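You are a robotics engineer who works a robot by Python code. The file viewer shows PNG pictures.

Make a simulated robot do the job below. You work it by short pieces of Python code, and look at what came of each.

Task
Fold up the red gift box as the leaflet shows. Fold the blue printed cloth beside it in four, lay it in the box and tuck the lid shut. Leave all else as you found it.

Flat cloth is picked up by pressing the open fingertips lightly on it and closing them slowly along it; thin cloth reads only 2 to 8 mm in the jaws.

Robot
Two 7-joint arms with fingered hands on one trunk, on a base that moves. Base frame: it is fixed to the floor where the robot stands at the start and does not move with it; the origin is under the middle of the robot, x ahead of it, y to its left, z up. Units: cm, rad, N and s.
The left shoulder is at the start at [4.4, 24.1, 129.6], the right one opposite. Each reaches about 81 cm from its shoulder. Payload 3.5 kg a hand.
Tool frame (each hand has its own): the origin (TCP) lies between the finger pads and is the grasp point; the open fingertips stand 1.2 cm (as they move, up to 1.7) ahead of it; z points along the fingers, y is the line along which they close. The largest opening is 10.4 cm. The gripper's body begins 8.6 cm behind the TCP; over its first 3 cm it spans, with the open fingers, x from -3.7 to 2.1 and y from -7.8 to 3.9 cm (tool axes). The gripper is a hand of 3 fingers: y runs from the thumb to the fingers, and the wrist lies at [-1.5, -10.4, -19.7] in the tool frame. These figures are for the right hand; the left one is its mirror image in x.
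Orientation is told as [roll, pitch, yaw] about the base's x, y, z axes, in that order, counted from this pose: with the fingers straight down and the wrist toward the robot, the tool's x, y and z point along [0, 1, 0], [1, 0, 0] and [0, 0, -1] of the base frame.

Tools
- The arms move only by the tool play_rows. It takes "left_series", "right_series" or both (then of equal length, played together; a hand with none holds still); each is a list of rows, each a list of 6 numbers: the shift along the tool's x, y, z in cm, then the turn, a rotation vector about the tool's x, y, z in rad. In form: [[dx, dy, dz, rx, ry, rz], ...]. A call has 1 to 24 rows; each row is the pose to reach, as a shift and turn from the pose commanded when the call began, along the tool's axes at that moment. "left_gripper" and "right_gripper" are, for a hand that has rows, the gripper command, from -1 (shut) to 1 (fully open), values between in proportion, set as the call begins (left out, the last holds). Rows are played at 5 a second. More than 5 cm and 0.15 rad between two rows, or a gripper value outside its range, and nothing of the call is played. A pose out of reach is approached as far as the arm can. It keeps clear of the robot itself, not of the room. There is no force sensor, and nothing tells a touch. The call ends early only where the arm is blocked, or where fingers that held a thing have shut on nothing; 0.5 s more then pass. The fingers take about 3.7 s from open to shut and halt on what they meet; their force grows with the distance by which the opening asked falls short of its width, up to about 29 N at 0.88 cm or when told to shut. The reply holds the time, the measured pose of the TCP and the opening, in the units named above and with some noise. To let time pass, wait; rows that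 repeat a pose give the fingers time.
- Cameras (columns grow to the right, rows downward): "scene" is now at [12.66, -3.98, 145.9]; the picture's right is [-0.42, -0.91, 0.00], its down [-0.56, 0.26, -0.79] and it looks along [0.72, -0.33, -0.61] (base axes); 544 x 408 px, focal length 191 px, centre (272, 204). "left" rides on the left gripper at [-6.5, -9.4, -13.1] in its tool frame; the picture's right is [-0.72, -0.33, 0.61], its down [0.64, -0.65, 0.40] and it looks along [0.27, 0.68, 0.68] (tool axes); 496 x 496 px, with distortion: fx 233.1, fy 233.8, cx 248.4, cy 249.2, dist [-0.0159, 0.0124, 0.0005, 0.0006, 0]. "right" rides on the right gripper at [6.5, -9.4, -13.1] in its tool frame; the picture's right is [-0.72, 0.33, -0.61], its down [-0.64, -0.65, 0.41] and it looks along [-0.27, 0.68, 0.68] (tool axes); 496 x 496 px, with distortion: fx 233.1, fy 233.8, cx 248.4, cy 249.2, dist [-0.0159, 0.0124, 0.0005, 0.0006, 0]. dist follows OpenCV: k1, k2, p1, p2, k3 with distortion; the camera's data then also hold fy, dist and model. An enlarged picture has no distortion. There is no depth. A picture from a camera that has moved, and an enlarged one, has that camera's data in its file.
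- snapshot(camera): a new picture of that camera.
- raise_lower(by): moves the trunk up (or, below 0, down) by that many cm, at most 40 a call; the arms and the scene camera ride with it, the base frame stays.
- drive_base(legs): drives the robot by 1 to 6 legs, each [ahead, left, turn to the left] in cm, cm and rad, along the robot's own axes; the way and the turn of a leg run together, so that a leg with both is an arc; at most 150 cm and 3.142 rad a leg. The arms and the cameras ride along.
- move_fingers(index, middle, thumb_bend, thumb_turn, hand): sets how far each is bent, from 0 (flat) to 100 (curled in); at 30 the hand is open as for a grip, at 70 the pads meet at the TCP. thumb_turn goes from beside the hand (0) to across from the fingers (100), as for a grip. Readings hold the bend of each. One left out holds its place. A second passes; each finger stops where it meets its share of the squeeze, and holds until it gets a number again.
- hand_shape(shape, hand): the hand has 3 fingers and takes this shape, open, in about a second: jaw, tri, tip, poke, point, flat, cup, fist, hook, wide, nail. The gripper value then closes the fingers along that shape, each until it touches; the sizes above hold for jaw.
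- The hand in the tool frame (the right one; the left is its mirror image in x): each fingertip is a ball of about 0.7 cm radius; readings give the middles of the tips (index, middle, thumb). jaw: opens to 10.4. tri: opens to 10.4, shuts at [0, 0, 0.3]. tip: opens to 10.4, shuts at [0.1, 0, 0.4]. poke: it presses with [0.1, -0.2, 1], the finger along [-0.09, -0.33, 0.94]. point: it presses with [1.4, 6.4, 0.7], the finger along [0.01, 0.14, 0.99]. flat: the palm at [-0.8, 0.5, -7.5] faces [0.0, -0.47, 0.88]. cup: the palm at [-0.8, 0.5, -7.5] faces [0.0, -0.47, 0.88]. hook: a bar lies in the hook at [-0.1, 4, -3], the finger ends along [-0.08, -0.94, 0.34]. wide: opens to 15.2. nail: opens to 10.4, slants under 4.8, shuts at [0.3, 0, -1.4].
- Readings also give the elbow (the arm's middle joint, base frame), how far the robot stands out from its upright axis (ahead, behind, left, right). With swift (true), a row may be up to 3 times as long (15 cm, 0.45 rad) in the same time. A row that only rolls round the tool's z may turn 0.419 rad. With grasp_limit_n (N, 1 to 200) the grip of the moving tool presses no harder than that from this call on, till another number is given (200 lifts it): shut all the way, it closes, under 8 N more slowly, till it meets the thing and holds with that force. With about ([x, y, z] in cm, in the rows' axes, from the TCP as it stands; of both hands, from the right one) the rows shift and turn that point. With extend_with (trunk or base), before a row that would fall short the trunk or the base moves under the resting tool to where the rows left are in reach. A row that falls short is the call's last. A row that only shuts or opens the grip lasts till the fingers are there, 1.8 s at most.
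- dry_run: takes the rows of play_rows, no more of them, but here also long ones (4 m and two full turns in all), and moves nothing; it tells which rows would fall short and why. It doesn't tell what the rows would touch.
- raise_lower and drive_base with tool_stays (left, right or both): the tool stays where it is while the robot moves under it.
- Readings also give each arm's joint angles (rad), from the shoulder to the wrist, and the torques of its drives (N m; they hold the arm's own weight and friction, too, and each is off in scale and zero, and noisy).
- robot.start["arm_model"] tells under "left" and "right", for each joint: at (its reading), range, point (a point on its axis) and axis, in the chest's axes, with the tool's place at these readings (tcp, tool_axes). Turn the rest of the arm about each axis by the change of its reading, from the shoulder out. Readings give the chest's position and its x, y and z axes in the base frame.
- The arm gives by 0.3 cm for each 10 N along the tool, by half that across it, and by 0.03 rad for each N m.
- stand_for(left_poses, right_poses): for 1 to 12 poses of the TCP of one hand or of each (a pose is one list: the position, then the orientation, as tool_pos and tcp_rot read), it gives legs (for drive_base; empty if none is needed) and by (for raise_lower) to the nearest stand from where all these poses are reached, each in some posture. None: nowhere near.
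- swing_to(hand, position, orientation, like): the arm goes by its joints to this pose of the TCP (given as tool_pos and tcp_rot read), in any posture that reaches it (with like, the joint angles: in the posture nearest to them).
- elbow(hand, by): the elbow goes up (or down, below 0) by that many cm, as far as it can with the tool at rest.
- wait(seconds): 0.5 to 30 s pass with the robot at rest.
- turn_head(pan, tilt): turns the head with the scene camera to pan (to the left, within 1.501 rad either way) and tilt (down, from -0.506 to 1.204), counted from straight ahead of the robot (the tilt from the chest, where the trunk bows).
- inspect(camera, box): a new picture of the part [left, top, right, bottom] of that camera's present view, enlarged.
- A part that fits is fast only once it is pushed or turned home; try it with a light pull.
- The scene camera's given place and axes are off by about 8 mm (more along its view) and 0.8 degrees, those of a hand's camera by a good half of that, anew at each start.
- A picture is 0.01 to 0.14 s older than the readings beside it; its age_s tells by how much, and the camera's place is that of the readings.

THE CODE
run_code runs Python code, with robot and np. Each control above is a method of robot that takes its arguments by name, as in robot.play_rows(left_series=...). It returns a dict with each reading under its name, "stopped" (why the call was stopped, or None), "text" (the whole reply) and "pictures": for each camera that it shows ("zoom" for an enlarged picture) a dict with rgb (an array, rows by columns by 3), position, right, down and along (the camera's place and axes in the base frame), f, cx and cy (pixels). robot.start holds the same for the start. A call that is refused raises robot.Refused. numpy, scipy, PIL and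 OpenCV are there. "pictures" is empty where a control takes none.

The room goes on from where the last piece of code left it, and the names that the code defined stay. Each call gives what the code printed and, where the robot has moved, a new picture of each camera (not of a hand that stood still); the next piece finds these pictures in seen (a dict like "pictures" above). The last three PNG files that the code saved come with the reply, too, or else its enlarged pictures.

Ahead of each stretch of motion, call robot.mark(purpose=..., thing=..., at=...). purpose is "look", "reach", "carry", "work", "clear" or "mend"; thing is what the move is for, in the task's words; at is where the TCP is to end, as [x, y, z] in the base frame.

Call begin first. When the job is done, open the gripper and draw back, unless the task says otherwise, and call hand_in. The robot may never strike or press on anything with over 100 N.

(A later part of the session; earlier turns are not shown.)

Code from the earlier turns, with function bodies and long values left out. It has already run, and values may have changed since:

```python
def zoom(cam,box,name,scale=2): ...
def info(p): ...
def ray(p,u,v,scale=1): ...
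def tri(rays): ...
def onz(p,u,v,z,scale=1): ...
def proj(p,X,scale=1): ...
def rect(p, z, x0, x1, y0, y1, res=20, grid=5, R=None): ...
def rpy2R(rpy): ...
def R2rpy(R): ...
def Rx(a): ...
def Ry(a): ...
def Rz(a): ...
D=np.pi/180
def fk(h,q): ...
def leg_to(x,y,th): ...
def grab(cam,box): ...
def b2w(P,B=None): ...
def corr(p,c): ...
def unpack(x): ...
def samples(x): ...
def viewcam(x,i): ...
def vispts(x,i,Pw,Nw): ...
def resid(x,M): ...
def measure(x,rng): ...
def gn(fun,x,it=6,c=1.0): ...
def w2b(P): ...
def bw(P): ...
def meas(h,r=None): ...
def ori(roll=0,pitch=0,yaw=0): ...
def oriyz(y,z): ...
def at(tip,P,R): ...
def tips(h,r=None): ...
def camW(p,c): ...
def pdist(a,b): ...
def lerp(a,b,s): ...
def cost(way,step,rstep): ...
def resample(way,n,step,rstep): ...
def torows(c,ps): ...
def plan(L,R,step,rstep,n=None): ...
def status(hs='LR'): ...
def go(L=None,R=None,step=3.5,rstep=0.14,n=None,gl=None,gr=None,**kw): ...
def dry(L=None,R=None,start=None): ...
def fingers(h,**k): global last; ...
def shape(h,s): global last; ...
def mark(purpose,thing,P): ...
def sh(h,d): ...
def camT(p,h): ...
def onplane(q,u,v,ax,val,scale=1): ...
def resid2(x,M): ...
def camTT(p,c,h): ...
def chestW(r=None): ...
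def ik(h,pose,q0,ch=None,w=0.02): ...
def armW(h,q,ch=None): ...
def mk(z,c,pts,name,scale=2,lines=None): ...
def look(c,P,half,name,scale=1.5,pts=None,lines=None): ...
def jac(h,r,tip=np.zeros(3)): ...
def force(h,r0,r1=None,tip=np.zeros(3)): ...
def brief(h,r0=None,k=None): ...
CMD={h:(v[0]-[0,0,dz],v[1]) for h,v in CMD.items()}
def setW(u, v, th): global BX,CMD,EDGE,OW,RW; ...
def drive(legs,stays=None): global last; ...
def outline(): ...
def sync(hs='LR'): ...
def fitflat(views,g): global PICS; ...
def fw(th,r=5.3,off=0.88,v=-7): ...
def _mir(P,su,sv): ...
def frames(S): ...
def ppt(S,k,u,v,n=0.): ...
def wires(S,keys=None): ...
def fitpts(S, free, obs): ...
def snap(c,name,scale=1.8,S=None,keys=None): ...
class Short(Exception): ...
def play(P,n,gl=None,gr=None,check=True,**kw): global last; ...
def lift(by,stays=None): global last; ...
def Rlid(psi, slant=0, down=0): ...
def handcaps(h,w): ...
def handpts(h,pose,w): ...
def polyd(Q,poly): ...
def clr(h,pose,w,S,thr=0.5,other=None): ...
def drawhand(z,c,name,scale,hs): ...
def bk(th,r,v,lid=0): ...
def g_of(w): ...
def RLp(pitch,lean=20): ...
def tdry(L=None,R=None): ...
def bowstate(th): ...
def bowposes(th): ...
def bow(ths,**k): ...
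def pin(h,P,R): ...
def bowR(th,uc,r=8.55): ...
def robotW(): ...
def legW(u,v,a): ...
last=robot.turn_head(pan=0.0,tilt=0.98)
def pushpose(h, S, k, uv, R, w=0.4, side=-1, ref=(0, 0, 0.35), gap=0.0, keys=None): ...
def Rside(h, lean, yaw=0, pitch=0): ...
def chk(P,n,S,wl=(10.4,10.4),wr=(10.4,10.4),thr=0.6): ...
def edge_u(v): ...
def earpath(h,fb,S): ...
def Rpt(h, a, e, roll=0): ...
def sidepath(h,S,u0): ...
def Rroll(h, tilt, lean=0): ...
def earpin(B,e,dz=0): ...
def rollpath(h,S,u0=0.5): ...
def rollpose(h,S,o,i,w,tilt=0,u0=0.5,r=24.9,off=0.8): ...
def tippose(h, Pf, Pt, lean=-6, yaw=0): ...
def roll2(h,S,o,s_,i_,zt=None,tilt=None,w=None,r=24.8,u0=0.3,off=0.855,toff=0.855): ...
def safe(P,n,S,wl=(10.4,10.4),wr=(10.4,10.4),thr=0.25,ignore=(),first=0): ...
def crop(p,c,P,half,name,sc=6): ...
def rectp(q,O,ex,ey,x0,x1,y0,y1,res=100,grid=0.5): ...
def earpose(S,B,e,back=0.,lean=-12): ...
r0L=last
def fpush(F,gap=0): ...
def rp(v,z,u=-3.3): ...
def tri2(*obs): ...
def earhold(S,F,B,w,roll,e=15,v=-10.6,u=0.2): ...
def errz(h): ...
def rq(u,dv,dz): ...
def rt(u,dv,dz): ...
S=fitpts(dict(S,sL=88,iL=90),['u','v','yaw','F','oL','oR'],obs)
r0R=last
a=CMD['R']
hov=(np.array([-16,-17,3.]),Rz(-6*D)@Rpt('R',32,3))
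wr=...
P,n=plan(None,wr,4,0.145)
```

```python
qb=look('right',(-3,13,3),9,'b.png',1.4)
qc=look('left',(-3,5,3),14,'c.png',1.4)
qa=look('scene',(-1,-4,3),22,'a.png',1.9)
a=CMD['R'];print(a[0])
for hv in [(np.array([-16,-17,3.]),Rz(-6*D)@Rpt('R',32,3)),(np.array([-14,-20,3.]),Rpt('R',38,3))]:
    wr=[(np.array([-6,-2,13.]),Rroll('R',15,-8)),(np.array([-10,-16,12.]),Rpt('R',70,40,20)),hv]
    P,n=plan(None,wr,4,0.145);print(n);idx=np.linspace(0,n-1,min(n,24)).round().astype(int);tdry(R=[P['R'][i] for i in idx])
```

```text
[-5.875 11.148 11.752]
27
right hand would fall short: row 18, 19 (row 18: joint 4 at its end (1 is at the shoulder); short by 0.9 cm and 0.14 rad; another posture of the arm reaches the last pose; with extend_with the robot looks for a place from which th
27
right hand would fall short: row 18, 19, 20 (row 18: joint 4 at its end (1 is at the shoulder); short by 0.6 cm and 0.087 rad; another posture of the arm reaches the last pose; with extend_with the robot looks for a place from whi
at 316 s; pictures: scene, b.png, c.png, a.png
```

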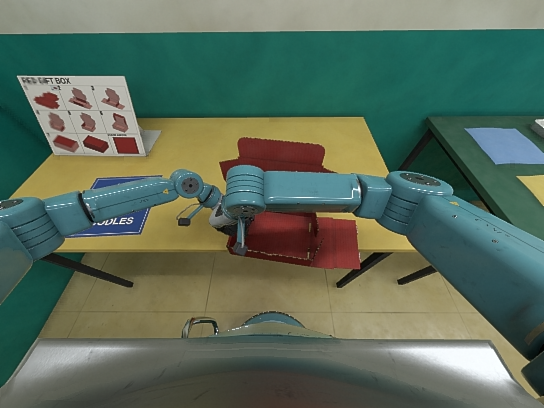

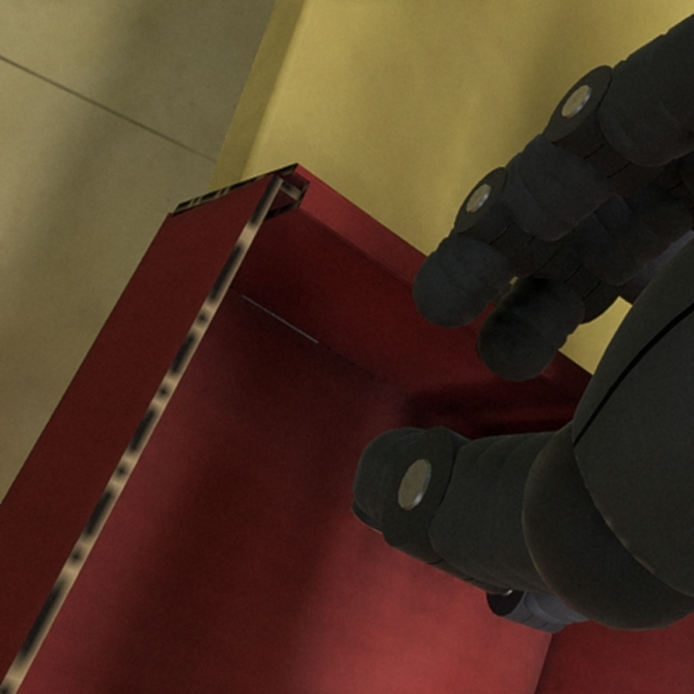

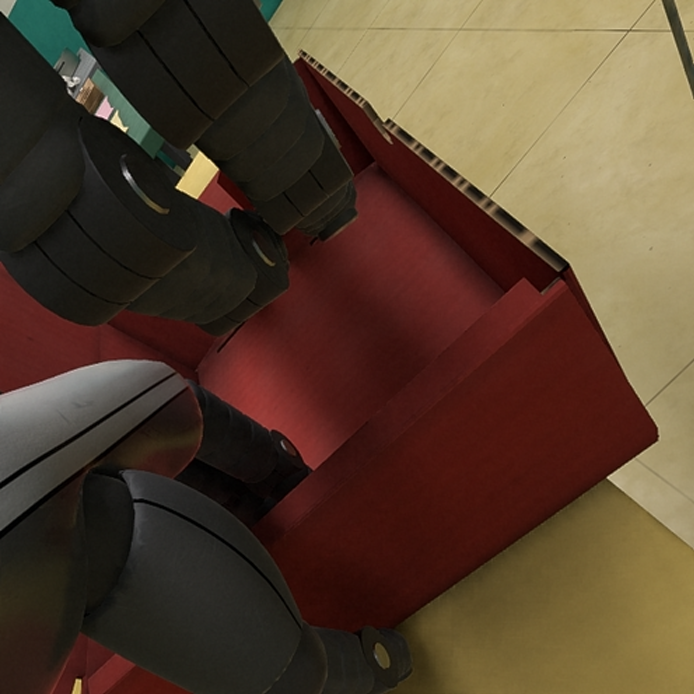

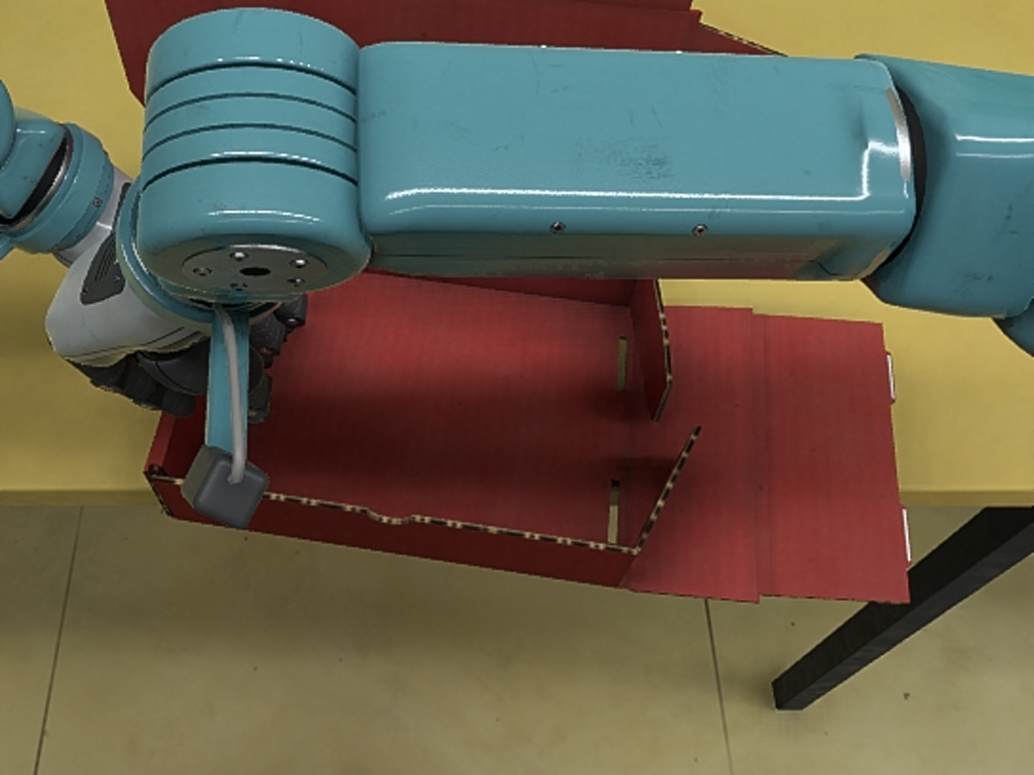

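```python
obs=[(qa,1.9,(622,588),'oR',-8.82,-12.32),(qa,1.9,(170,517),'oL',-8.82,12.32),(qa,1.9,(615,480),'base',-2.8,-11.72),(qa,1.9,(623,337),'base',6.35,-11.72),(qa,1.9,(621,391),'base',2.8,-11.72),(qa,1.9,(637,553),'F',-15.5,-12.1),(qa,1.9,(150,477),'F',-15.5,12.1),(qa,1.9,(143,471),'oL',-8.82,19.08),
(qa,1.9,(758,603),'oR',-8.82,-19.08),(qa,1.9,(909,603),'iR',-8.1,-26.5),(qa,1.9,(882,324),'iR',8.1,-26.5),(qa,1.9,(699,427),'eFR',-13.7,-20.3),(qa,1.9,(670,381),'eBR',13.7,-20.3)]
S=fitpts(dict(S,eFR=65,eBR=72,B=87),['u','v','yaw','F','oL','oR','eFR','eBR'],obs)
c=ppt(S,'base',1.0,11.95);print(c,meas('L')[0])
g0=(np.array([c[0],c[1],2.6]),Rz(S['yaw']*D)@Rroll('L',-1,-4))
Sg=dict(S,u=0.4,v=1.2,yaw=0.5);c2=ppt(Sg,'base',1.0,11.95);g1=(np.array([c2[0],c2[1],2.8]),Rz(0.5*D)@Rroll('L',-1,-4));print(g1[0])
hov=(np.array([-13.5,-19.5,3.]),Rpt('R',32,3));Rm=Rroll('R',0,-15)
wr=[(np.array([-5,3,13.]),Rm),(np.array([-8,-8,14.]),lerp((0,Rm),(0,hov[1]),0.4)[1]),hov]
P,n=plan(None,wr,4,0.145);print(n);idx=np.linspace(0,n-1,min(n,24)).round().astype(int);tdry(R=[P['R'][i] for i in idx])
safe(P,n,S,(2.6,2.6),(2.2,0.4),0.3)
```

```text
{'u': -0.7, 'v': 1.7, 'yaw': -8.0, 'F': 86.4, 'oL': 88.7, 'oR': 10.3, 'eFR': 66.8, 'eBR': 78.4} res [-0.05  0.03  0.06  0.05  0.04 -0.03  0.02  0.02 -0.03 -0.07  0.07 -0.02
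 -0.09  0.02  0.   -0.01 -0.18 -0.05  0.04  0.02  0.03  0.01  0.08 -0.15
  0.01  0.15]
[ 1.997 13.44   0.135] [ 1.878 13.403  2.311]
[ 1.296 13.158  2.8  ]
23
every row is in reach
21 L [ 1.9 13.4  2.3] {} R [-13.  -18.5   3.9] {'iR:m1': 0.1, 'iR:m2': -0.1, 'iR:m3': 0.0}
22 L [ 1.9 13.4  2.3] {} R [-13.5 -19.5   3. ] {'iR:m2': -0.2, 'iR:m3': -0.1}
Traceback (most recent call last):
  File "code168", line 10, in <module>
    safe(P,n,S,(2.6,2.6),(2.2,0.4),0.3)
    ~~~~^^^^^^^^^^^^^^^^^^^^^^^^^^^^^^^
  File "code120", line 10, in safe
    if bad: raise Short('clearance')
            ^^^^^^^^^^^^^^^^^^^^^^^^
Short: clearance
at 316 s; pictures: scene
```

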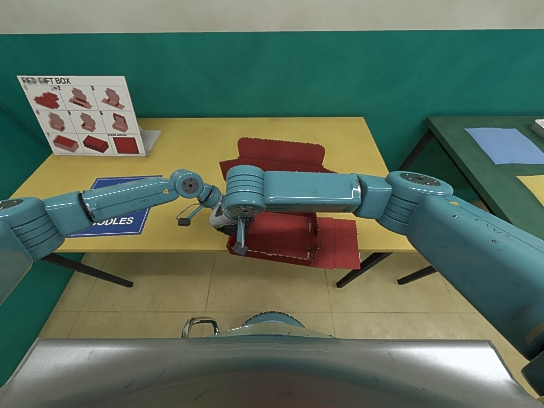

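```python
mark('mend','gift box, to square it on the table',g1[0])
PL_,_=plan([(g0[0]+[0,-0.2,0],g0[1])],None,1,0.1,n=8)
play({'L':PL_['L'],'R':P['R'][:8]},8,gl=g_of(0.4),gr=g_of(0.4),grasp_limit_n=14);brief('L',r0L,0)
PL_,_=plan([(g1[0]+[0,-0.2,0],Rz(2*D)@g1[1])],None,1,0.1,n=8)
play({'L':PL_['L'],'R':P['R'][8:16]},8);brief('L',r0L,0)
qa=look('scene',(-1,-4,3),22,'a.png',1.9,lines=wires(Sg))
```

```text
L err [-0.1   0.2  -0.31] [-0.7  0.2 -0.1] tips [[1.14, 12.54, 1.93], [2.88, 12.26, 1.96], [2.1, 14.49, 2.09]] [70.0, 68.0, 66.0, 100.0] F [-3.   1.5 -0.4]
L err [-0.13  0.23 -0.34] [-0.5  0.4  0.2] tips [[0.59, 12.16, 2.1], [2.35, 12.21, 2.12], [1.16, 14.26, 2.26]] [70.0, 68.0, 67.0, 100.0] F [-3.6  3.2  1.5]
at 320 s; pictures: scene, right, left, a.png
```

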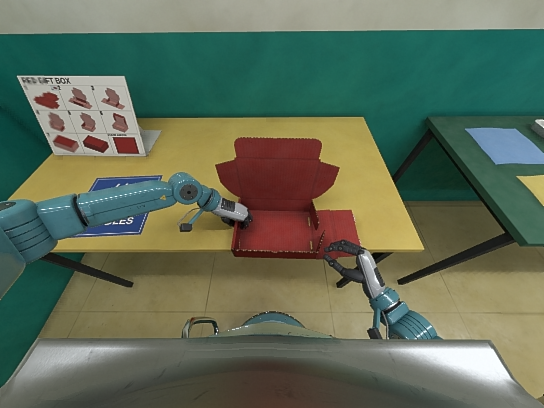

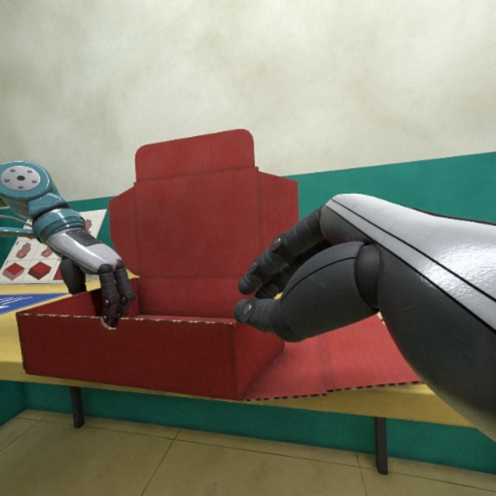

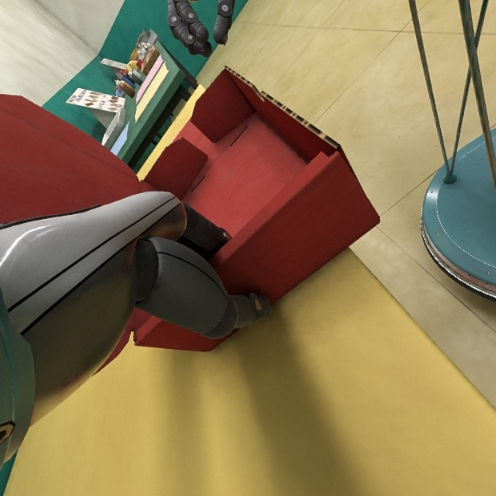

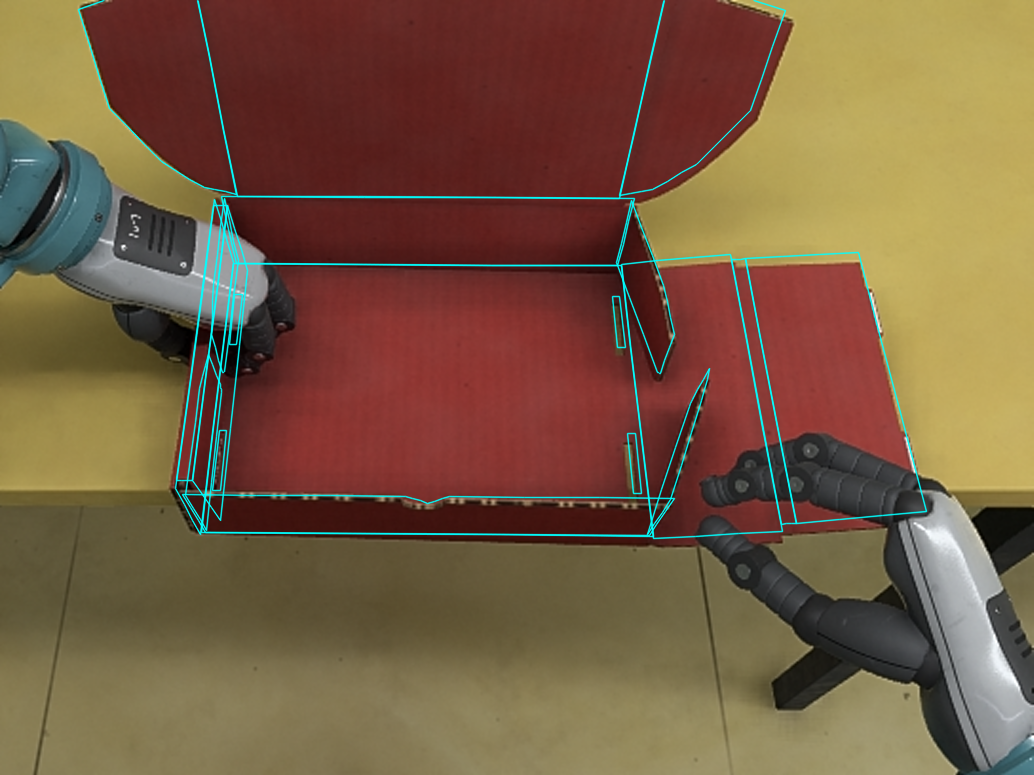

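```python
obs=[(qa,1.9,(652,546),'oR',-8.82,-12.32),(qa,1.9,(197,533),'oL',-8.82,12.32),(qa,1.9,(627,443),'base',-2.8,-11.72),(qa,1.9,(620,355),'base',2.8,-11.72),(qa,1.9,(670,508),'F',-15.5,-12.1),(qa,1.9,(171,487),'oL',-8.82,19.08),
(qa,1.9,(783,543),'oR',-8.82,-19.08),(qa,1.9,(861,262),'iR',8.1,-26.5),(qa,1.9,(709,378),'eFR',-13.7,-20.3),(qa,1.9,(674,343),'eBR',13.7,-20.3),(qa,1.9,(636,203),'B',15.5,-12.1),(qa,1.9,(793,20),'dR',29.6,-17.1),(qa,1.9,(80,8),'dL',29.6,17.1)]
S=fitpts(dict(Sg),['u','v','yaw','F','B','lid','oR','eFR','eBR'],obs)
print(ppt(S,'eFR',-11,-20.3),ppt(S,'eBR',11,-20.3))
FT=np.array([0.27,0.7+1.0,0.38])
Rk=Rroll('L',20,-3)
def hk(v,z,u=-0.25): return at(FT,ppt(S,'base',u,v)+[0,0,z-0.135],Rk)
wl=[(CMD['L'][0]+[0,0,6.8],CMD['L'][1]),hk(-6,10.5),hk(-16.5,10.0),hk(-17.0,3.6),hk(-11.2,2.6)]
PL_,nl=plan(wl[:4],None,3,0.14);print(nl)
hk1=hk(-11.2,1.9);print(np.array([[0.27,1.7,.38],[0,-1.8,.3]])@Rk.T+hk1[0])
for i in range(nl): print(i,PL_['L'][i][0].round(1),clr('L',PL_['L'][i],2.0,S,0.4,('R',hov,0.4)))
for o in (10,40,55,65): print(o,clr('L',hk1,2.0,dict(S,oR=o,eFR=102,eBR=102),0.4))
tdry(L=wl+[hk1])
```

```text
{'u': 0.2, 'v': 1.2, 'yaw': -0.6, 'F': 86.1, 'B': 87.0, 'lid': -0.6, 'oR': 10.5, 'eFR': 66.9, 'eBR': 78.7} res [-0.12  0.01 -0.02  0.04  0.14 -0.07  0.09 -0.02  0.03  0.   -0.01  0.06
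 -0.17 -0.04  0.09  0.02  0.01 -0.03 -0.01 -0.06  0.09  0.08 -0.14  0.01
  0.04  0.04]
[ -1.19  -13.974   2.947] [  0.661 -12.351   2.857]
14
[[-0.205 -9.959  1.9  ]
 [-0.416 -6.643  0.766]]
0 [ 1.3 13.   5.6] {'oL:t3': 0.2}
1 [ 1.3 13.   8.5] {}
2 [ 1.1 11.2  9.7] {}
3 [0.8 8.4 9.8] {}
4 [0.5 5.6 9.9] {}
5 [ 0.2  2.8 10. ] {}
6 [-0.1 -0.1 10.1] {}
7 [-0.4 -2.9 10.3] {}
8 [-0.4 -5.7 10.1] {}
9 [-0.5 -8.6 10. ] {}
10 [ -0.5 -11.4   9.9] {}
11 [ -0.5 -13.6   9. ] {}
12 [ -0.5 -13.8   6.2] {}
13 [ -0.5 -14.    3.4] {'eBR:t3': 0.3}
10 {'base:t3': -0.2, 'eFR:i1': -0.4, 'eFR:i2': -0.1, 'eFR:i3': 0.0, 'eBR:m3': 0.1, 'table:t3': 0.1}
40 {'base:t3': -0.2, 'eFR:i1': -0.4, 'eFR:i2': -0.1, 'eFR:i3': 0.0, 'eBR:m3': 0.1, 'table:t3': 0.1}
55 {'base:t3': -0.2, 'eFR:i1': -0.4, 'eFR:i2': -0.1, 'eFR:i3': 0.0, 'eBR:m3': 0.1, 'table:t3': 0.1}
65 {'base:t3': -0.2, 'eFR:i1': -0.4, 'eFR:i2': -0.1, 'eFR:i3': 0.0, 'eBR:m3': 0.1, 'table:t3': 0.1}
every row is in reach
at 320 s; pictures: scene
```

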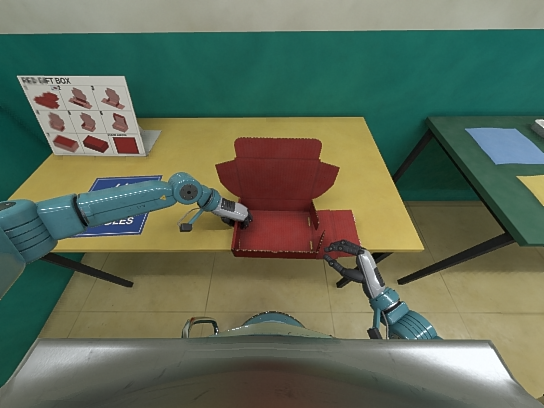

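```python
Rk=Rz(S['yaw']*D)@Rroll('L',8,-3)
def hk(w,z,v=-7.8,u=-0.35): return at((0,-0.8-w/2,0.3),ppt(S,'base',u,v)+[0,0,z-0.135],Rk)
wl=[(CMD['L'][0]+[0,0,7.0],CMD['L'][1]),hk(7.5,9.5,4),hk(7.5,9.3,-7.3),hk(7.5,6.5),hk(7.5,1.6)]
S0=dict(S);SP=[(s,(p[0]+[0,0.3,0],p[1])) for s,p in sidepath('R',S,-8.0)]
under=(SP[1][1][0]+[0,0,-0.5],SP[1][1][1]);print(under[0],clr('R',under,0.4,S,0.6),edge_u(-17))
wr=P['R'][16:20]+[(under[0]+[-4.5,-1.5,0.3],under[1]),under]
PP,n=plan(wl,wr,3,0.145);print(n)
safe(PP,n,S,(2.6,7.5),(0.4,0.4),0.25,first=2,ignore=('table',))
mark('clear','left wall of the gift box',wl[0][0])
go(L=[sh('L',(0,0,0.1))],n=3,gl=g_of(2.6))
mark('reach','right ears and floor of the gift box',wl[-1][0])
play({h:PP[h][:2] for h in 'LR'},2);play({h:PP[h][2:] for h in 'LR'},n-2,gl=g_of(7.5));r0L=last;r0R=last
brief('L');brief('R')
qa=look('scene',(-1,-4,3),22,'a.png',1.9,lines=wires(S))
qb=look('right',(-6,-15,1),9,'b.png',1.4)
```

```text
[ -8.321 -16.809  -0.651] {'oR:i3': 0.5, 'sR:i3': 0.6} -5.3047125515885964
13
12 L [ -0.4 -11.    2.5] {'eFR:i1': -0.1, 'eFR:i2': -0.3, 'eFR:i3': 0.2} R [ -8.3 -16.8  -0.7] {}
Traceback (most recent call last):
  File "code171", line 8, in <module>
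    safe(PP,n,S,(2.6,7.5),(0.4,0.4),0.25,first=2,ignore=('table',))
    ~~~~^^^^^^^^^^^^^^^^^^^^^^^^^^^^^^^^^^^^^^^^^^^^^^^^^^^^^^^^^^^
  File "code120", line 10, in safe
    if bad: raise Short('clearance')
            ^^^^^^^^^^^^^^^^^^^^^^^^
Short: clearance
at 320 s; pictures: none, as the robot has not moved
```

```python
VT=-8.5
wl=[(CMD['L'][0]+[0,0,7.0],CMD['L'][1]),hk(7.5,9.5,4),hk(7.5,9.3,-8),hk(7.5,6.5,VT),hk(7.5,1.6,VT)]
PP,n=plan(wl,wr,3,0.145);print(n)
safe(PP,n,S,(2.6,7.5),(0.4,0.4),0.1,first=2,ignore=('table',))
mark('clear','left wall of the gift box',wl[0][0])
go(L=[sh('L',(0,0,0.1))],n=3,gl=g_of(2.6))
mark('reach','right ears and floor of the gift box',wl[-1][0])
play({h:PP[h][:2] for h in 'LR'},2);play({h:PP[h][2:] for h in 'LR'},n-2,gl=g_of(7.5));r0L=last;r0R=last
brief('L');brief('R')
qa=look('scene',(-1,-4,3),22,'a.png',1.9,lines=wires(S))
qb=look('right',(-6,-15,1),9,'b.png',1.4)
```

```text
14
L err [-0.04  0.22 -0.1 ] [-0.6  0.3  0.1] tips [[-1.12, -15.93, 2.69], [0.65, -15.89, 2.77], [-0.41, -7.06, 1.4]] [41.0, 41.0, 40.0, 99.0] 
R err [ 0.01  0.12 -0.21] [0.2 0.4 0.1] tips [[-7.5, -17.21, -0.32], [-7.46, -17.2, -1.95], [-8.63, -15.7, -0.9]] [68.0, 69.0, 68.0, 100.0]
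at 326 s; pictures: scene, right, left, a.png, b.png
```

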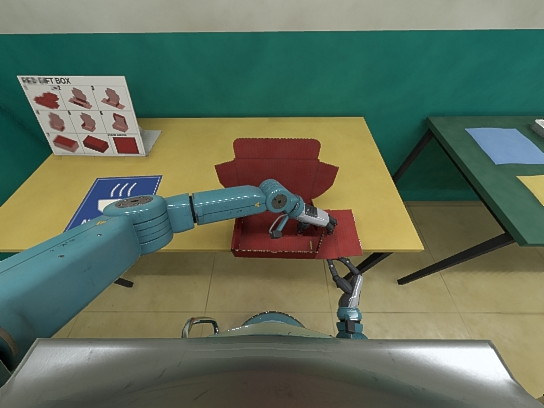

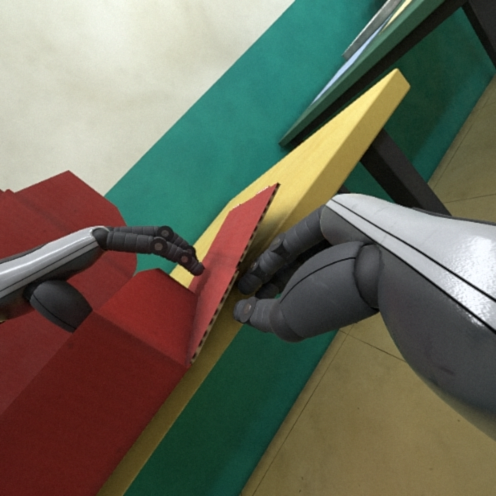

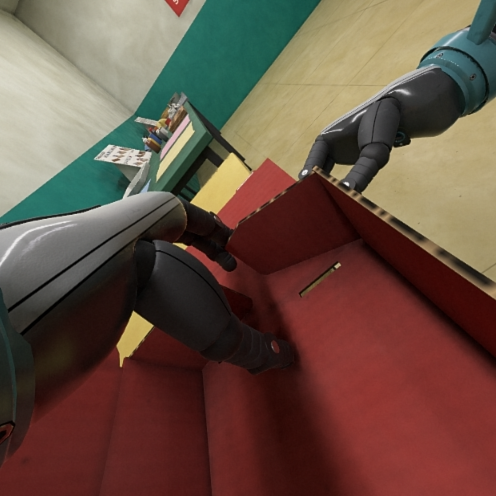

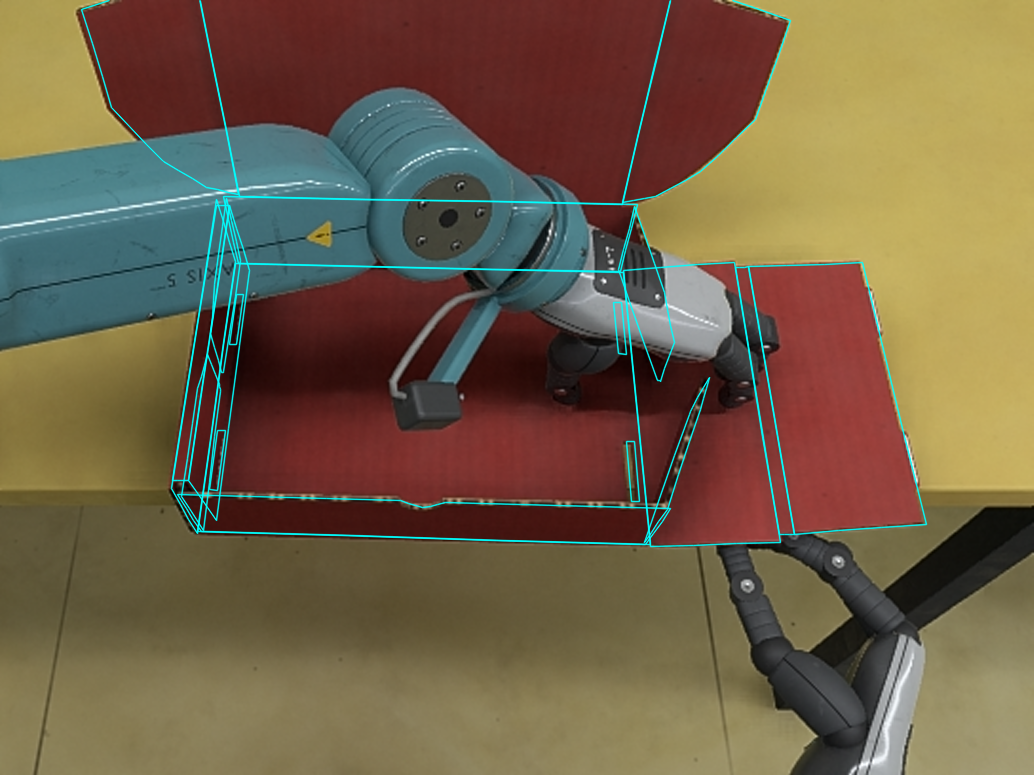

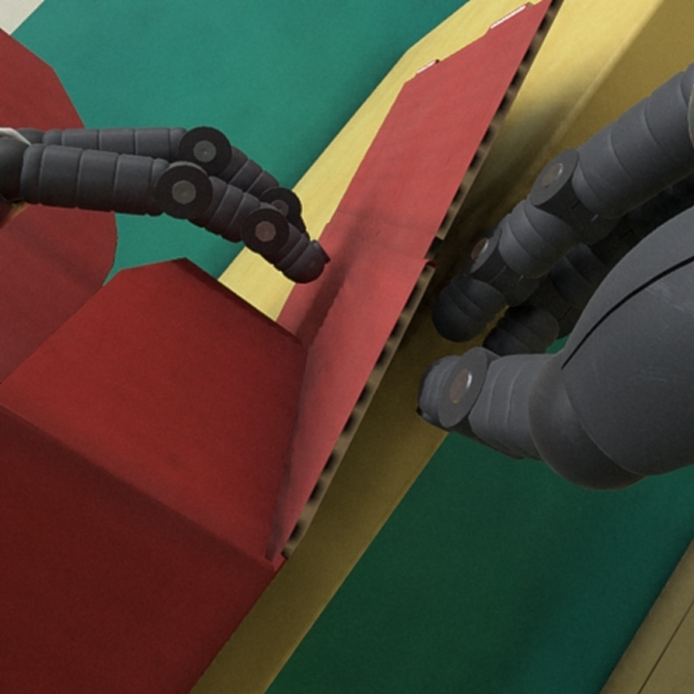

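```python
mark('work','right ears of the gift box',hk(1.5,0.6,-8.4)[0])
go(L=[hk(7.5,0.6,VT)],n=2)
go(L=[hk(1.5,0.6,-8.4)],n=10,gl=g_of(1.5),grasp_limit_n=20);brief('L',r0L,2);print(last['left_gripper_width'])
qa=look('scene',(-1,-8,3),14,'a.png',1.6,lines=wires(S,['base','oR']))
qc=look('left',(0,-10,3),9,'c.png',1.4)
```

```text
L err [-0.04  0.06  0.15] [-0.8  0.2  0.1] tips [[-0.84, -9.49, 1.19], [0.79, -9.82, 1.21], [-0.43, -7.92, 1.27]] [70.0, 67.0, 64.0, 100.0] F [ 0.9 -0.7  6. ]
1.44
at 330 s; pictures: scene, left, a.png, c.png
```

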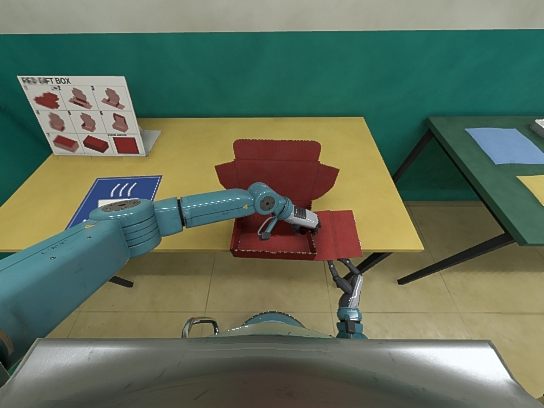

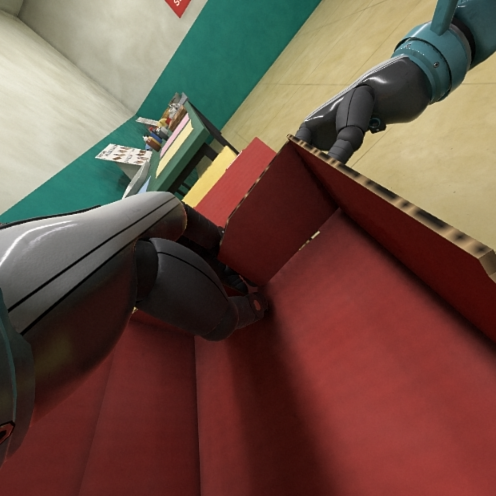

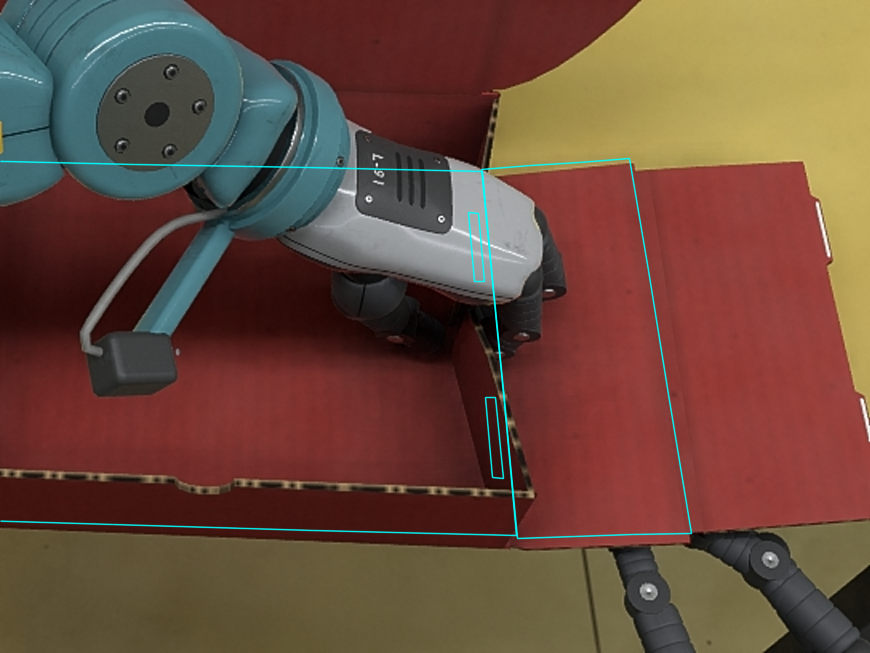

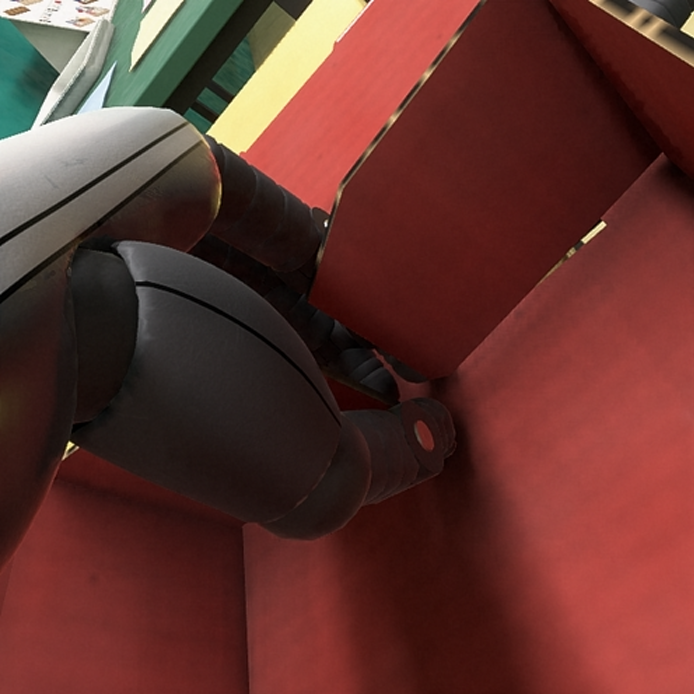

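```python
S.update(u=0.05,yaw=-1.0,eFR=102,eBR=100)
SP=[(s,(p[0]+[0,0.2,0],p[1])) for s,p in sidepath('R',S,-8.0)]
for s,p in SP[1:8]: print(s['oR'],p[0].round(1),clr('R',p,0.4,s,-0.1,('L',meas('L'),1.5)),{k:v for k,v in clr('L',meas('L'),1.5,s,0.5).items() if k[:2] in('oR','sR','iR')})
mark('work','right side wall of the gift box',SP[5][1][0])
go(R=[p for s,p in SP[1:6]],step=1.5,rstep=0.11);brief('L',r0L);brief('R',r0R)
qa=look('scene',(0,-6,4),20,'a.png',1.9,lines=wires(SP[5][0]))
```

```text
10 [ -8.6 -16.9  -0.2] {} {}
20 [ -8.6 -16.9   1.1] {'oR:i3': -0.1} {}
30 [ -7.7 -16.8   2.1] {'oR:t3': -0.1} {}
42 [ -6.5 -16.9   3.8] {'oR:t3': -0.2} {}
55 [ -5.2 -16.5   5.8] {'sR:t3': -0.2, 'iR:t3': -0.1} {'oR:m2': 0.2, 'oR:m3': 0.3}
68 [ -3.9 -15.4   7.6] {'iR:t3': -0.2} {'oR:i2': 0.4, 'oR:i3': 0.4, 'oR:m1': -0.2, 'oR:m2': -0.2, 'oR:m3': -0.1}
80 [ -3.8 -13.8   8.4] {'iR:t3': -0.2} {'oR:i1': -0.1, 'oR:i2': -0.0, 'oR:i3': 0.0, 'oR:m1': -1.0, 'oR:m2': -0.9, 'oR:m3': -0.6, 'sR:m1': -0.1, 'iR:m1': 0.3}
L err [-0.03  0.02  0.26] [-0.8  0.2  0.1] tips [[-0.9, -9.98, 1.14], [0.75, -9.98, 1.38], [-0.32, -7.74, 1.2]] [66.0, 65.0, 64.0, 100.0] F [-0.1 -0.3  8.9]
R err [-0.08  0.07 -0.16] [0.1 0.4 0.2] tips [[-4.26, -16.47, 6.0], [-4.49, -16.83, 4.43], [-5.93, -15.64, 5.38]] [68.0, 69.0, 68.0, 100.0] F [-2.5  0.7 -0.1]
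at 331 s; pictures: scene, right, a.png
```

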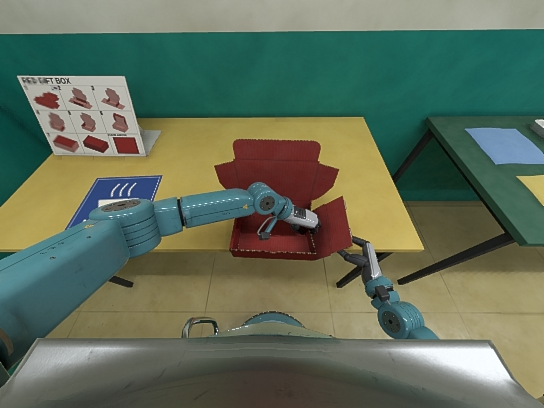

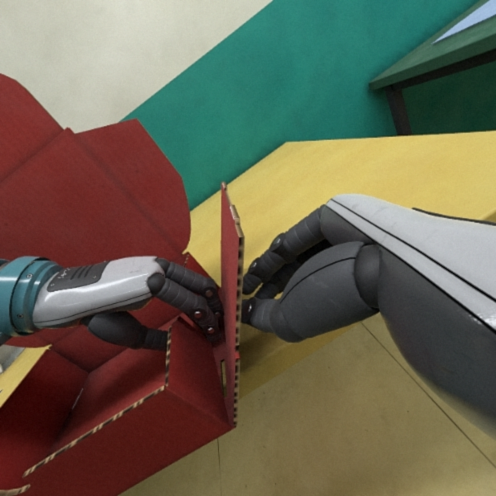

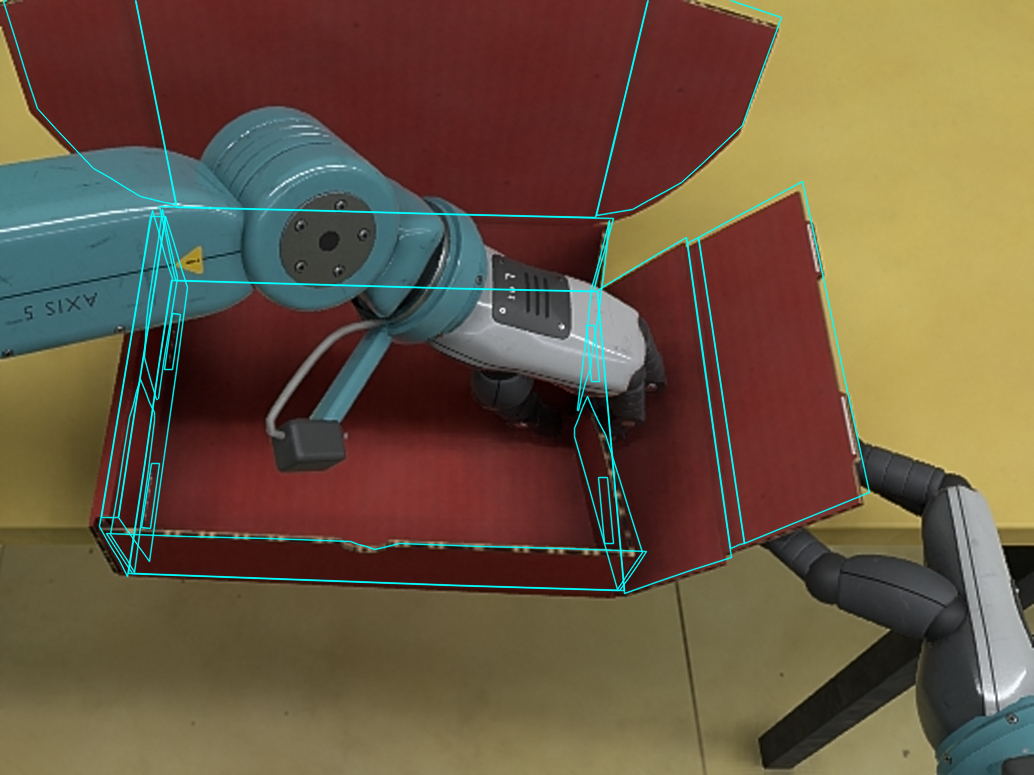

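```python
S.update(u=-0.15,v=1.5,oR=54)
Rh=Rz(S['yaw']*D)@Ry(-6*D)@ori(0,0,-90);c=ppt(S,'base',0.3,2.2)
hold=(np.array([c[0],c[1],0.45]),Rh)
wl=[sh('L',(0,0.2,6.8)),(np.array([c[0],c[1]-4,7.5]),Rh),(np.array([c[0],c[1]-0.5,4.5]),Rh),(hold[0]+[0,0,1.4],Rh)]
mark('reach','floor of the gift box, to hold it down',hold[0])
PP,n=plan(wl,None,2.5,0.14);play({'L':PP['L'][:3]},3);play({'L':PP['L'][3:]},n-3,gl=g_of(5.5));r0L=last
go(L=[hold],n=2);brief('L',r0L);brief('R',r0R)
qa=look('scene',(0,-4,4),20,'a.png',1.9)
qc=look('left',(0,-10,3),11,'c.png',1.4)
```

```text
L err [ 0.02 -0.02  0.99] [-0.6  0.1  0.1] tips [[-0.41, 0.38, 0.99], [1.29, 0.27, 1.13], [0.28, 7.52, 1.09]] [51.0, 49.0, 49.0, 100.0] F [-3.8  4.9 25.5]
R err [-0.09  0.09 -0.14] [0.1 0.4 0.1] tips [[-4.27, -16.46, 6.02], [-4.5, -16.82, 4.45], [-5.94, -15.57, 5.51]] [68.0, 69.0, 68.0, 100.0] F [-1.7  1.3 -0. ]
at 335 s; pictures: scene, left, a.png, c.png
```

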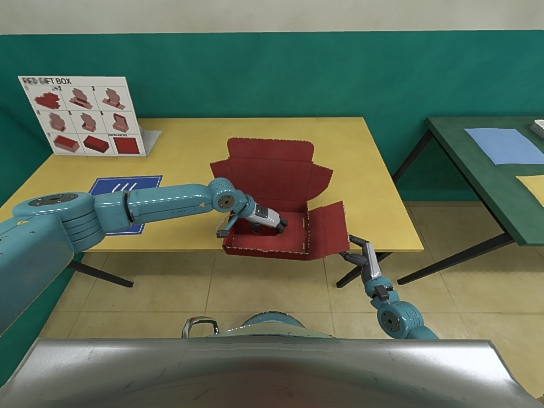

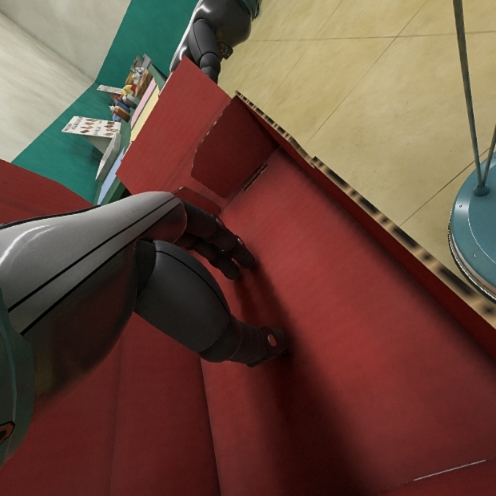

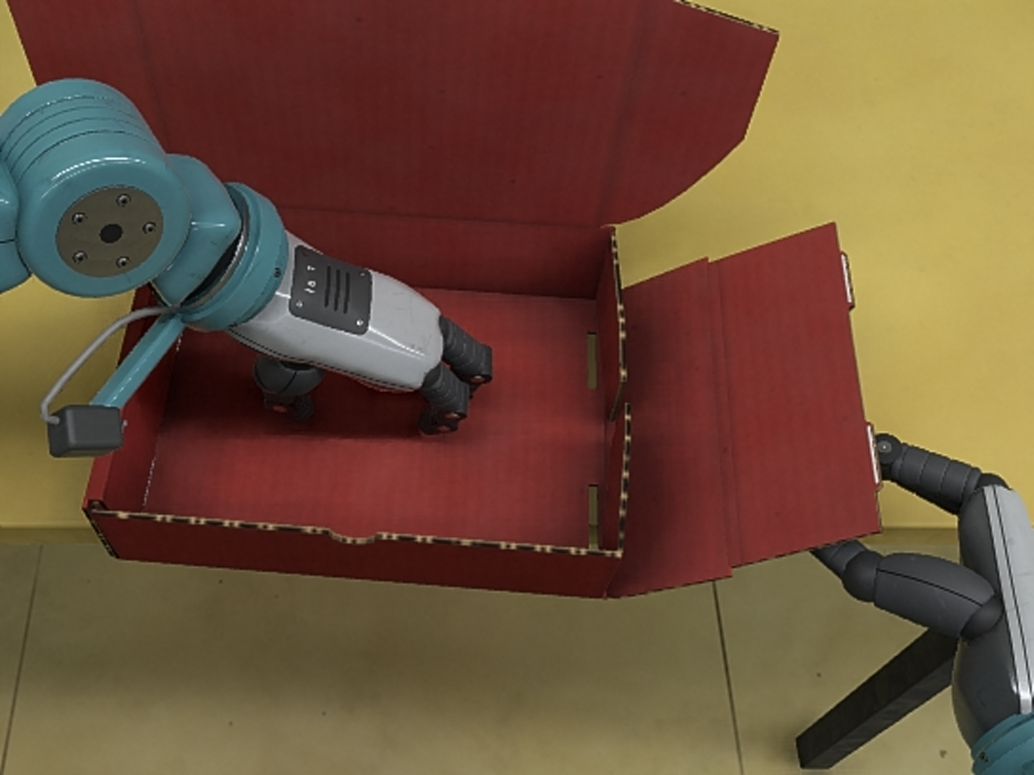

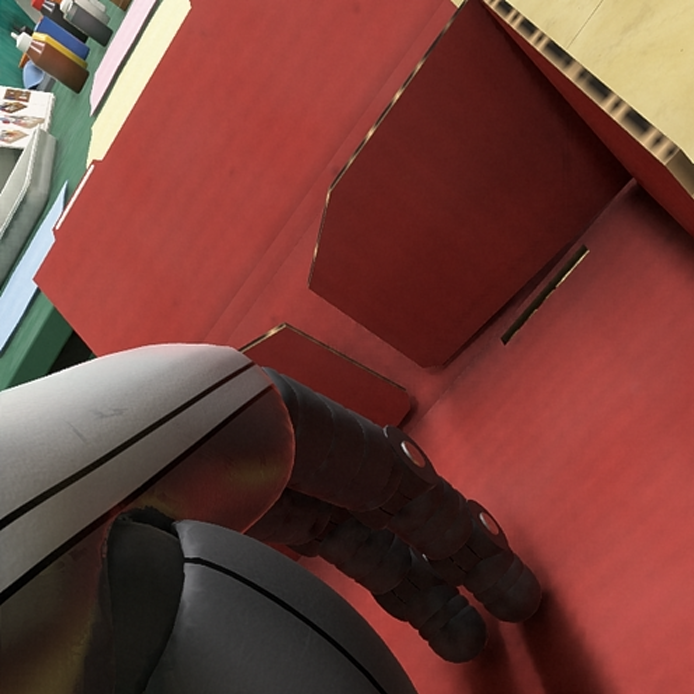

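```python
obs=[(qa,1.9,(607,598),'oR',-8.82,-12.32),(qa,1.9,(115,558),'oL',-8.82,12.32),(qa,1.9,(594,485),'base',-2.8,-11.72),(qa,1.9,(592,390),'base',2.8,-11.72),(qa,1.9,(592,333),'base',6.35,-11.72),(qa,1.9,(622,554),'F',-15.5,-12.1),(qa,1.9,(92,514),'F',-15.5,12.1),(qa,1.9,(83,508),'oL',-8.82,19.08),
(qa,1.9,(732,576),'oR',-8.82,-19.08),(qa,1.9,(707,257),'oR',8.82,-19.08),(qa,1.9,(834,223),'iR',8.1,-26.5),(qa,1.9,(882,532),'iR',-8.1,-26.5),(qa,1.9,(629,404),'eFR',-13.7,-20.3),(qa,1.9,(624,379),'eBR',13.7,-20.3),(qa,1.9,(614,226),'B',15.5,-12.1),(qa,1.9,(778,34),'dR',29.6,-17.1)]
S=fitpts(dict(S,oR=42,eFR=85,eBR=86),['u','v','yaw','F','B','lid','oL','oR','iR','eFR','eBR'],obs)
def rollR(S):
    S2=dict(S,eFR=90,eBR=90);U=1.2;r=24.9
    return [roll2('R',S,S['oR']-3,0,0,tilt=58,w=4.0,u0=U,r=r),roll2('R',S2,58,1,1,tilt=48,w=5,u0=U,r=r),roll2('R',S2,75,2,3,tilt=38,w=6,u0=U,r=r),roll2('R',S2,89,4,8,tilt=34,w=6.4,u0=U,r=r),roll2('R',S2,92,8,22,tilt=34,w=6.4,u0=U,r=r),roll2('R',S2,92,13,42,tilt=38,w=6.4,u0=U,r=r),roll2('R',S2,90,19,60,zt=4.6,u0=U),
    roll2('R',S2,90,28,72,zt=4.2,u0=U),roll2('R',S2,90,38,82,zt=3.7,u0=U),roll2('R',S2,90,46,90,zt=3.3,u0=U),roll2('R',S2,90,55,95,zt=2.9,u0=U),roll2('R',S2,90,63,100,zt=2.6,u0=U)]
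PR=rollR(S)
for s,p,w,t in PR:
    tp=np.array([[-0.25,0.7+w/2,.38],[0,-.75-w/2,.3]])@p[1].T+p[0]
    print(s['oR'],s['sR']+s['iR'],p[0].round(1),round(w,1),round(t),tp.round(1).tolist(),{k:v for k,v in clr('R',p,w,s,0.3,('L',meas('L'),5.5)).items()},{k:v for k,v in clr('L',meas('L'),5.5,s,0.8).items() if k[:2] in('oR','sR','iR')})
```

```text
{'u': 0.2, 'v': 3.5, 'yaw': -3.7, 'F': 87.5, 'B': 87.4, 'lid': 0.1, 'oL': 89.2, 'oR': 42.0, 'iR': 2.6, 'eFR': 84.0, 'eBR': 85.6} res [-0.02  0.09 -0.01  0.09 -0.04 -0.03  0.03 -0.07 -0.   -0.02  0.04  0.05
 -0.16 -0.07 -0.    0.03 -0.08  0.08 -0.02  0.09  0.12 -0.14  0.05 -0.07
  0.02 -0.11 -0.    0.02  0.07 -0.03  0.01 -0.  ]
38.95076601451655 0 [ -0.3 -20.9   5.3] 4.0 58 [[-0.1, -19.2, 7.4], [-0.1, -22.1, 2.8]] {'iR:i2': -0.1, 'iR:i3': -0.0, 'iR:m2': -0.9, 'iR:m3': -0.8} {}
58 2 [ -0.1 -18.5   8.3] 5 48 [[0.1, -16.1, 10.5], [0.1, -20.5, 5.7]] {'iR:i2': 0.3, 'iR:i3': 0.1, 'iR:m2': -0.6, 'iR:m3': -0.6} {}
75 5 [  0.1 -15.6  10.2] 6 38 [[0.3, -12.5, 12.2], [0.2, -18.4, 7.7]] {'iR:i3': 0.1, 'iR:m2': -0.2, 'iR:m3': -0.2} {}
89 12 [  0.3 -12.3  10.9] 6.4 34 [[0.6, -8.8, 12.8], [0.3, -15.4, 8.5]] {'iR:i3': 0.0, 'iR:m2': 0.3, 'iR:m3': 0.0} {}
92 30 [  0.4 -10.   10.5] 6.4 34 [[0.7, -6.6, 12.4], [0.5, -13.1, 8.1]] {'iR:i3': 0.0, 'iR:m3': 0.0} {}
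92 55 [ 0.6 -8.   9. ] 6.4 38 [[0.8, -4.7, 11.1], [0.7, -10.9, 6.3]] {'iR:i3': -0.0, 'iR:m3': 0.1} {}
90 79 [ 0.6 -7.1  7.4] 6.0 39 [[0.9, -3.9, 9.4], [0.7, -9.8, 4.8]] {'oR:t3': 0.1, 'iR:i3': -0.1, 'iR:m3': 0.1} {}
90 100 [ 0.6 -6.8  6.3] 5.6 28 [[0.9, -3.5, 7.6], [0.6, -9.8, 4.4]] {'oR:t3': 0.0, 'iR:i3': -0.1, 'iR:m3': 0.1} {'iR:m1': 0.4}
90 120 [ 0.5 -6.8  5.2] 4.9 18 [[0.9, -3.7, 5.8], [0.5, -9.7, 3.9]] {'oR:t3': 0.0, 'iR:i3': -0.1, 'iR:m3': 0.1} {'iR:m1': 0.5, 'iR:m2': 0.6}
90 136 [ 0.4 -7.   4.3] 4.1 11 [[0.9, -4.3, 4.5], [0.4, -9.7, 3.5]] {'oR:t3': 0.0, 'iR:i3': -0.1, 'iR:m3': 0.1} {}
90 150 [ 0.4 -7.4  3.6] 3.3 6 [[0.8, -5.0, 3.5], [0.3, -9.7, 3.1]] {'oR:t3': 0.0, 'iR:i3': -0.1, 'iR:m3': 0.0} {}
90 163 [ 0.3 -7.8  3.1] 2.4 1 [[0.8, -5.9, 2.8], [0.3, -9.7, 2.8]] {'oR:t3': 0.0, 'iR:i3': -0.0, 'iR:m3': 0.0} {}
at 335 s; pictures: none, as the robot has not moved
```

```python
a=CMD['R'];Rend=PR[2][1][1];N=13;rows=[];S2=dict(S,eFR=90,eBR=90)
for k in range(1,N+1):
    f=k/N;w=min(6.4,0.4+0.56*max(0,k-1));R=lerp(a,(a[0],Rend),f)[1]
    s=dict(S2,oR=np.interp(f,[0,0.5,1],[44,62,77]),sR=2*f,iR=3*f)
    p=pushpose('R',s,'oR' if False else 'iR',(np.interp(f,[0,1],[-3.8,1.2]),-np.interp(f,[0,0.8,1],[20.3,24.6,24.9])),R,w=w,ref=(-0.25,0.7+w/2,.35),keys=['oR','sR','iR'])
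    rows.append(p);print(k,round(s['oR']),round(w,1),p[0].round(1),clr('R',p,w,s,0.15))
print(a[0]);tdry(R=rows+[p for s,p,w,t in PR[3:]])
```

```text
1 47 0.4 [ -5.4 -15.2   5.4] {'iR:i3': -0.0, 'iR:t3': 0.1}
2 50 1.0 [ -5.3 -15.3   5.9] {'iR:i3': -0.0}
3 52 1.5 [ -5.2 -15.3   6.3] {'iR:i3': -0.0}
4 55 2.1 [ -5.1 -15.3   6.8] {'iR:i3': -0.0}
5 58 2.6 [ -4.9 -15.3   7.2] {'iR:i3': -0.0}
6 61 3.2 [ -4.6 -15.4   7.6] {'iR:i3': -0.0}
7 63 3.8 [ -4.2 -15.5   7.9] {'iR:i3': -0.0}
8 65 4.3 [ -3.7 -15.6   8.3] {'iR:i3': -0.0}
9 68 4.9 [ -3.2 -15.7   8.7] {'iR:i3': -0.0}
10 70 5.4 [ -2.5 -15.8   9.1] {'iR:i3': -0.0}
11 72 6.0 [ -1.7 -15.8   9.4] {'iR:i3': -0.0}
12 75 6.4 [ -0.8 -15.6   9.7] {'iR:i3': -0.0, 'iR:m2': 0.0, 'iR:m3': 0.1}
13 77 6.4 [  0.1 -15.5  10.2] {'iR:m2': -0.0, 'iR:m3': 0.1}
[ -5.202 -16.471   5.754]
every row is in reach
at 335 s; pictures: scene
```

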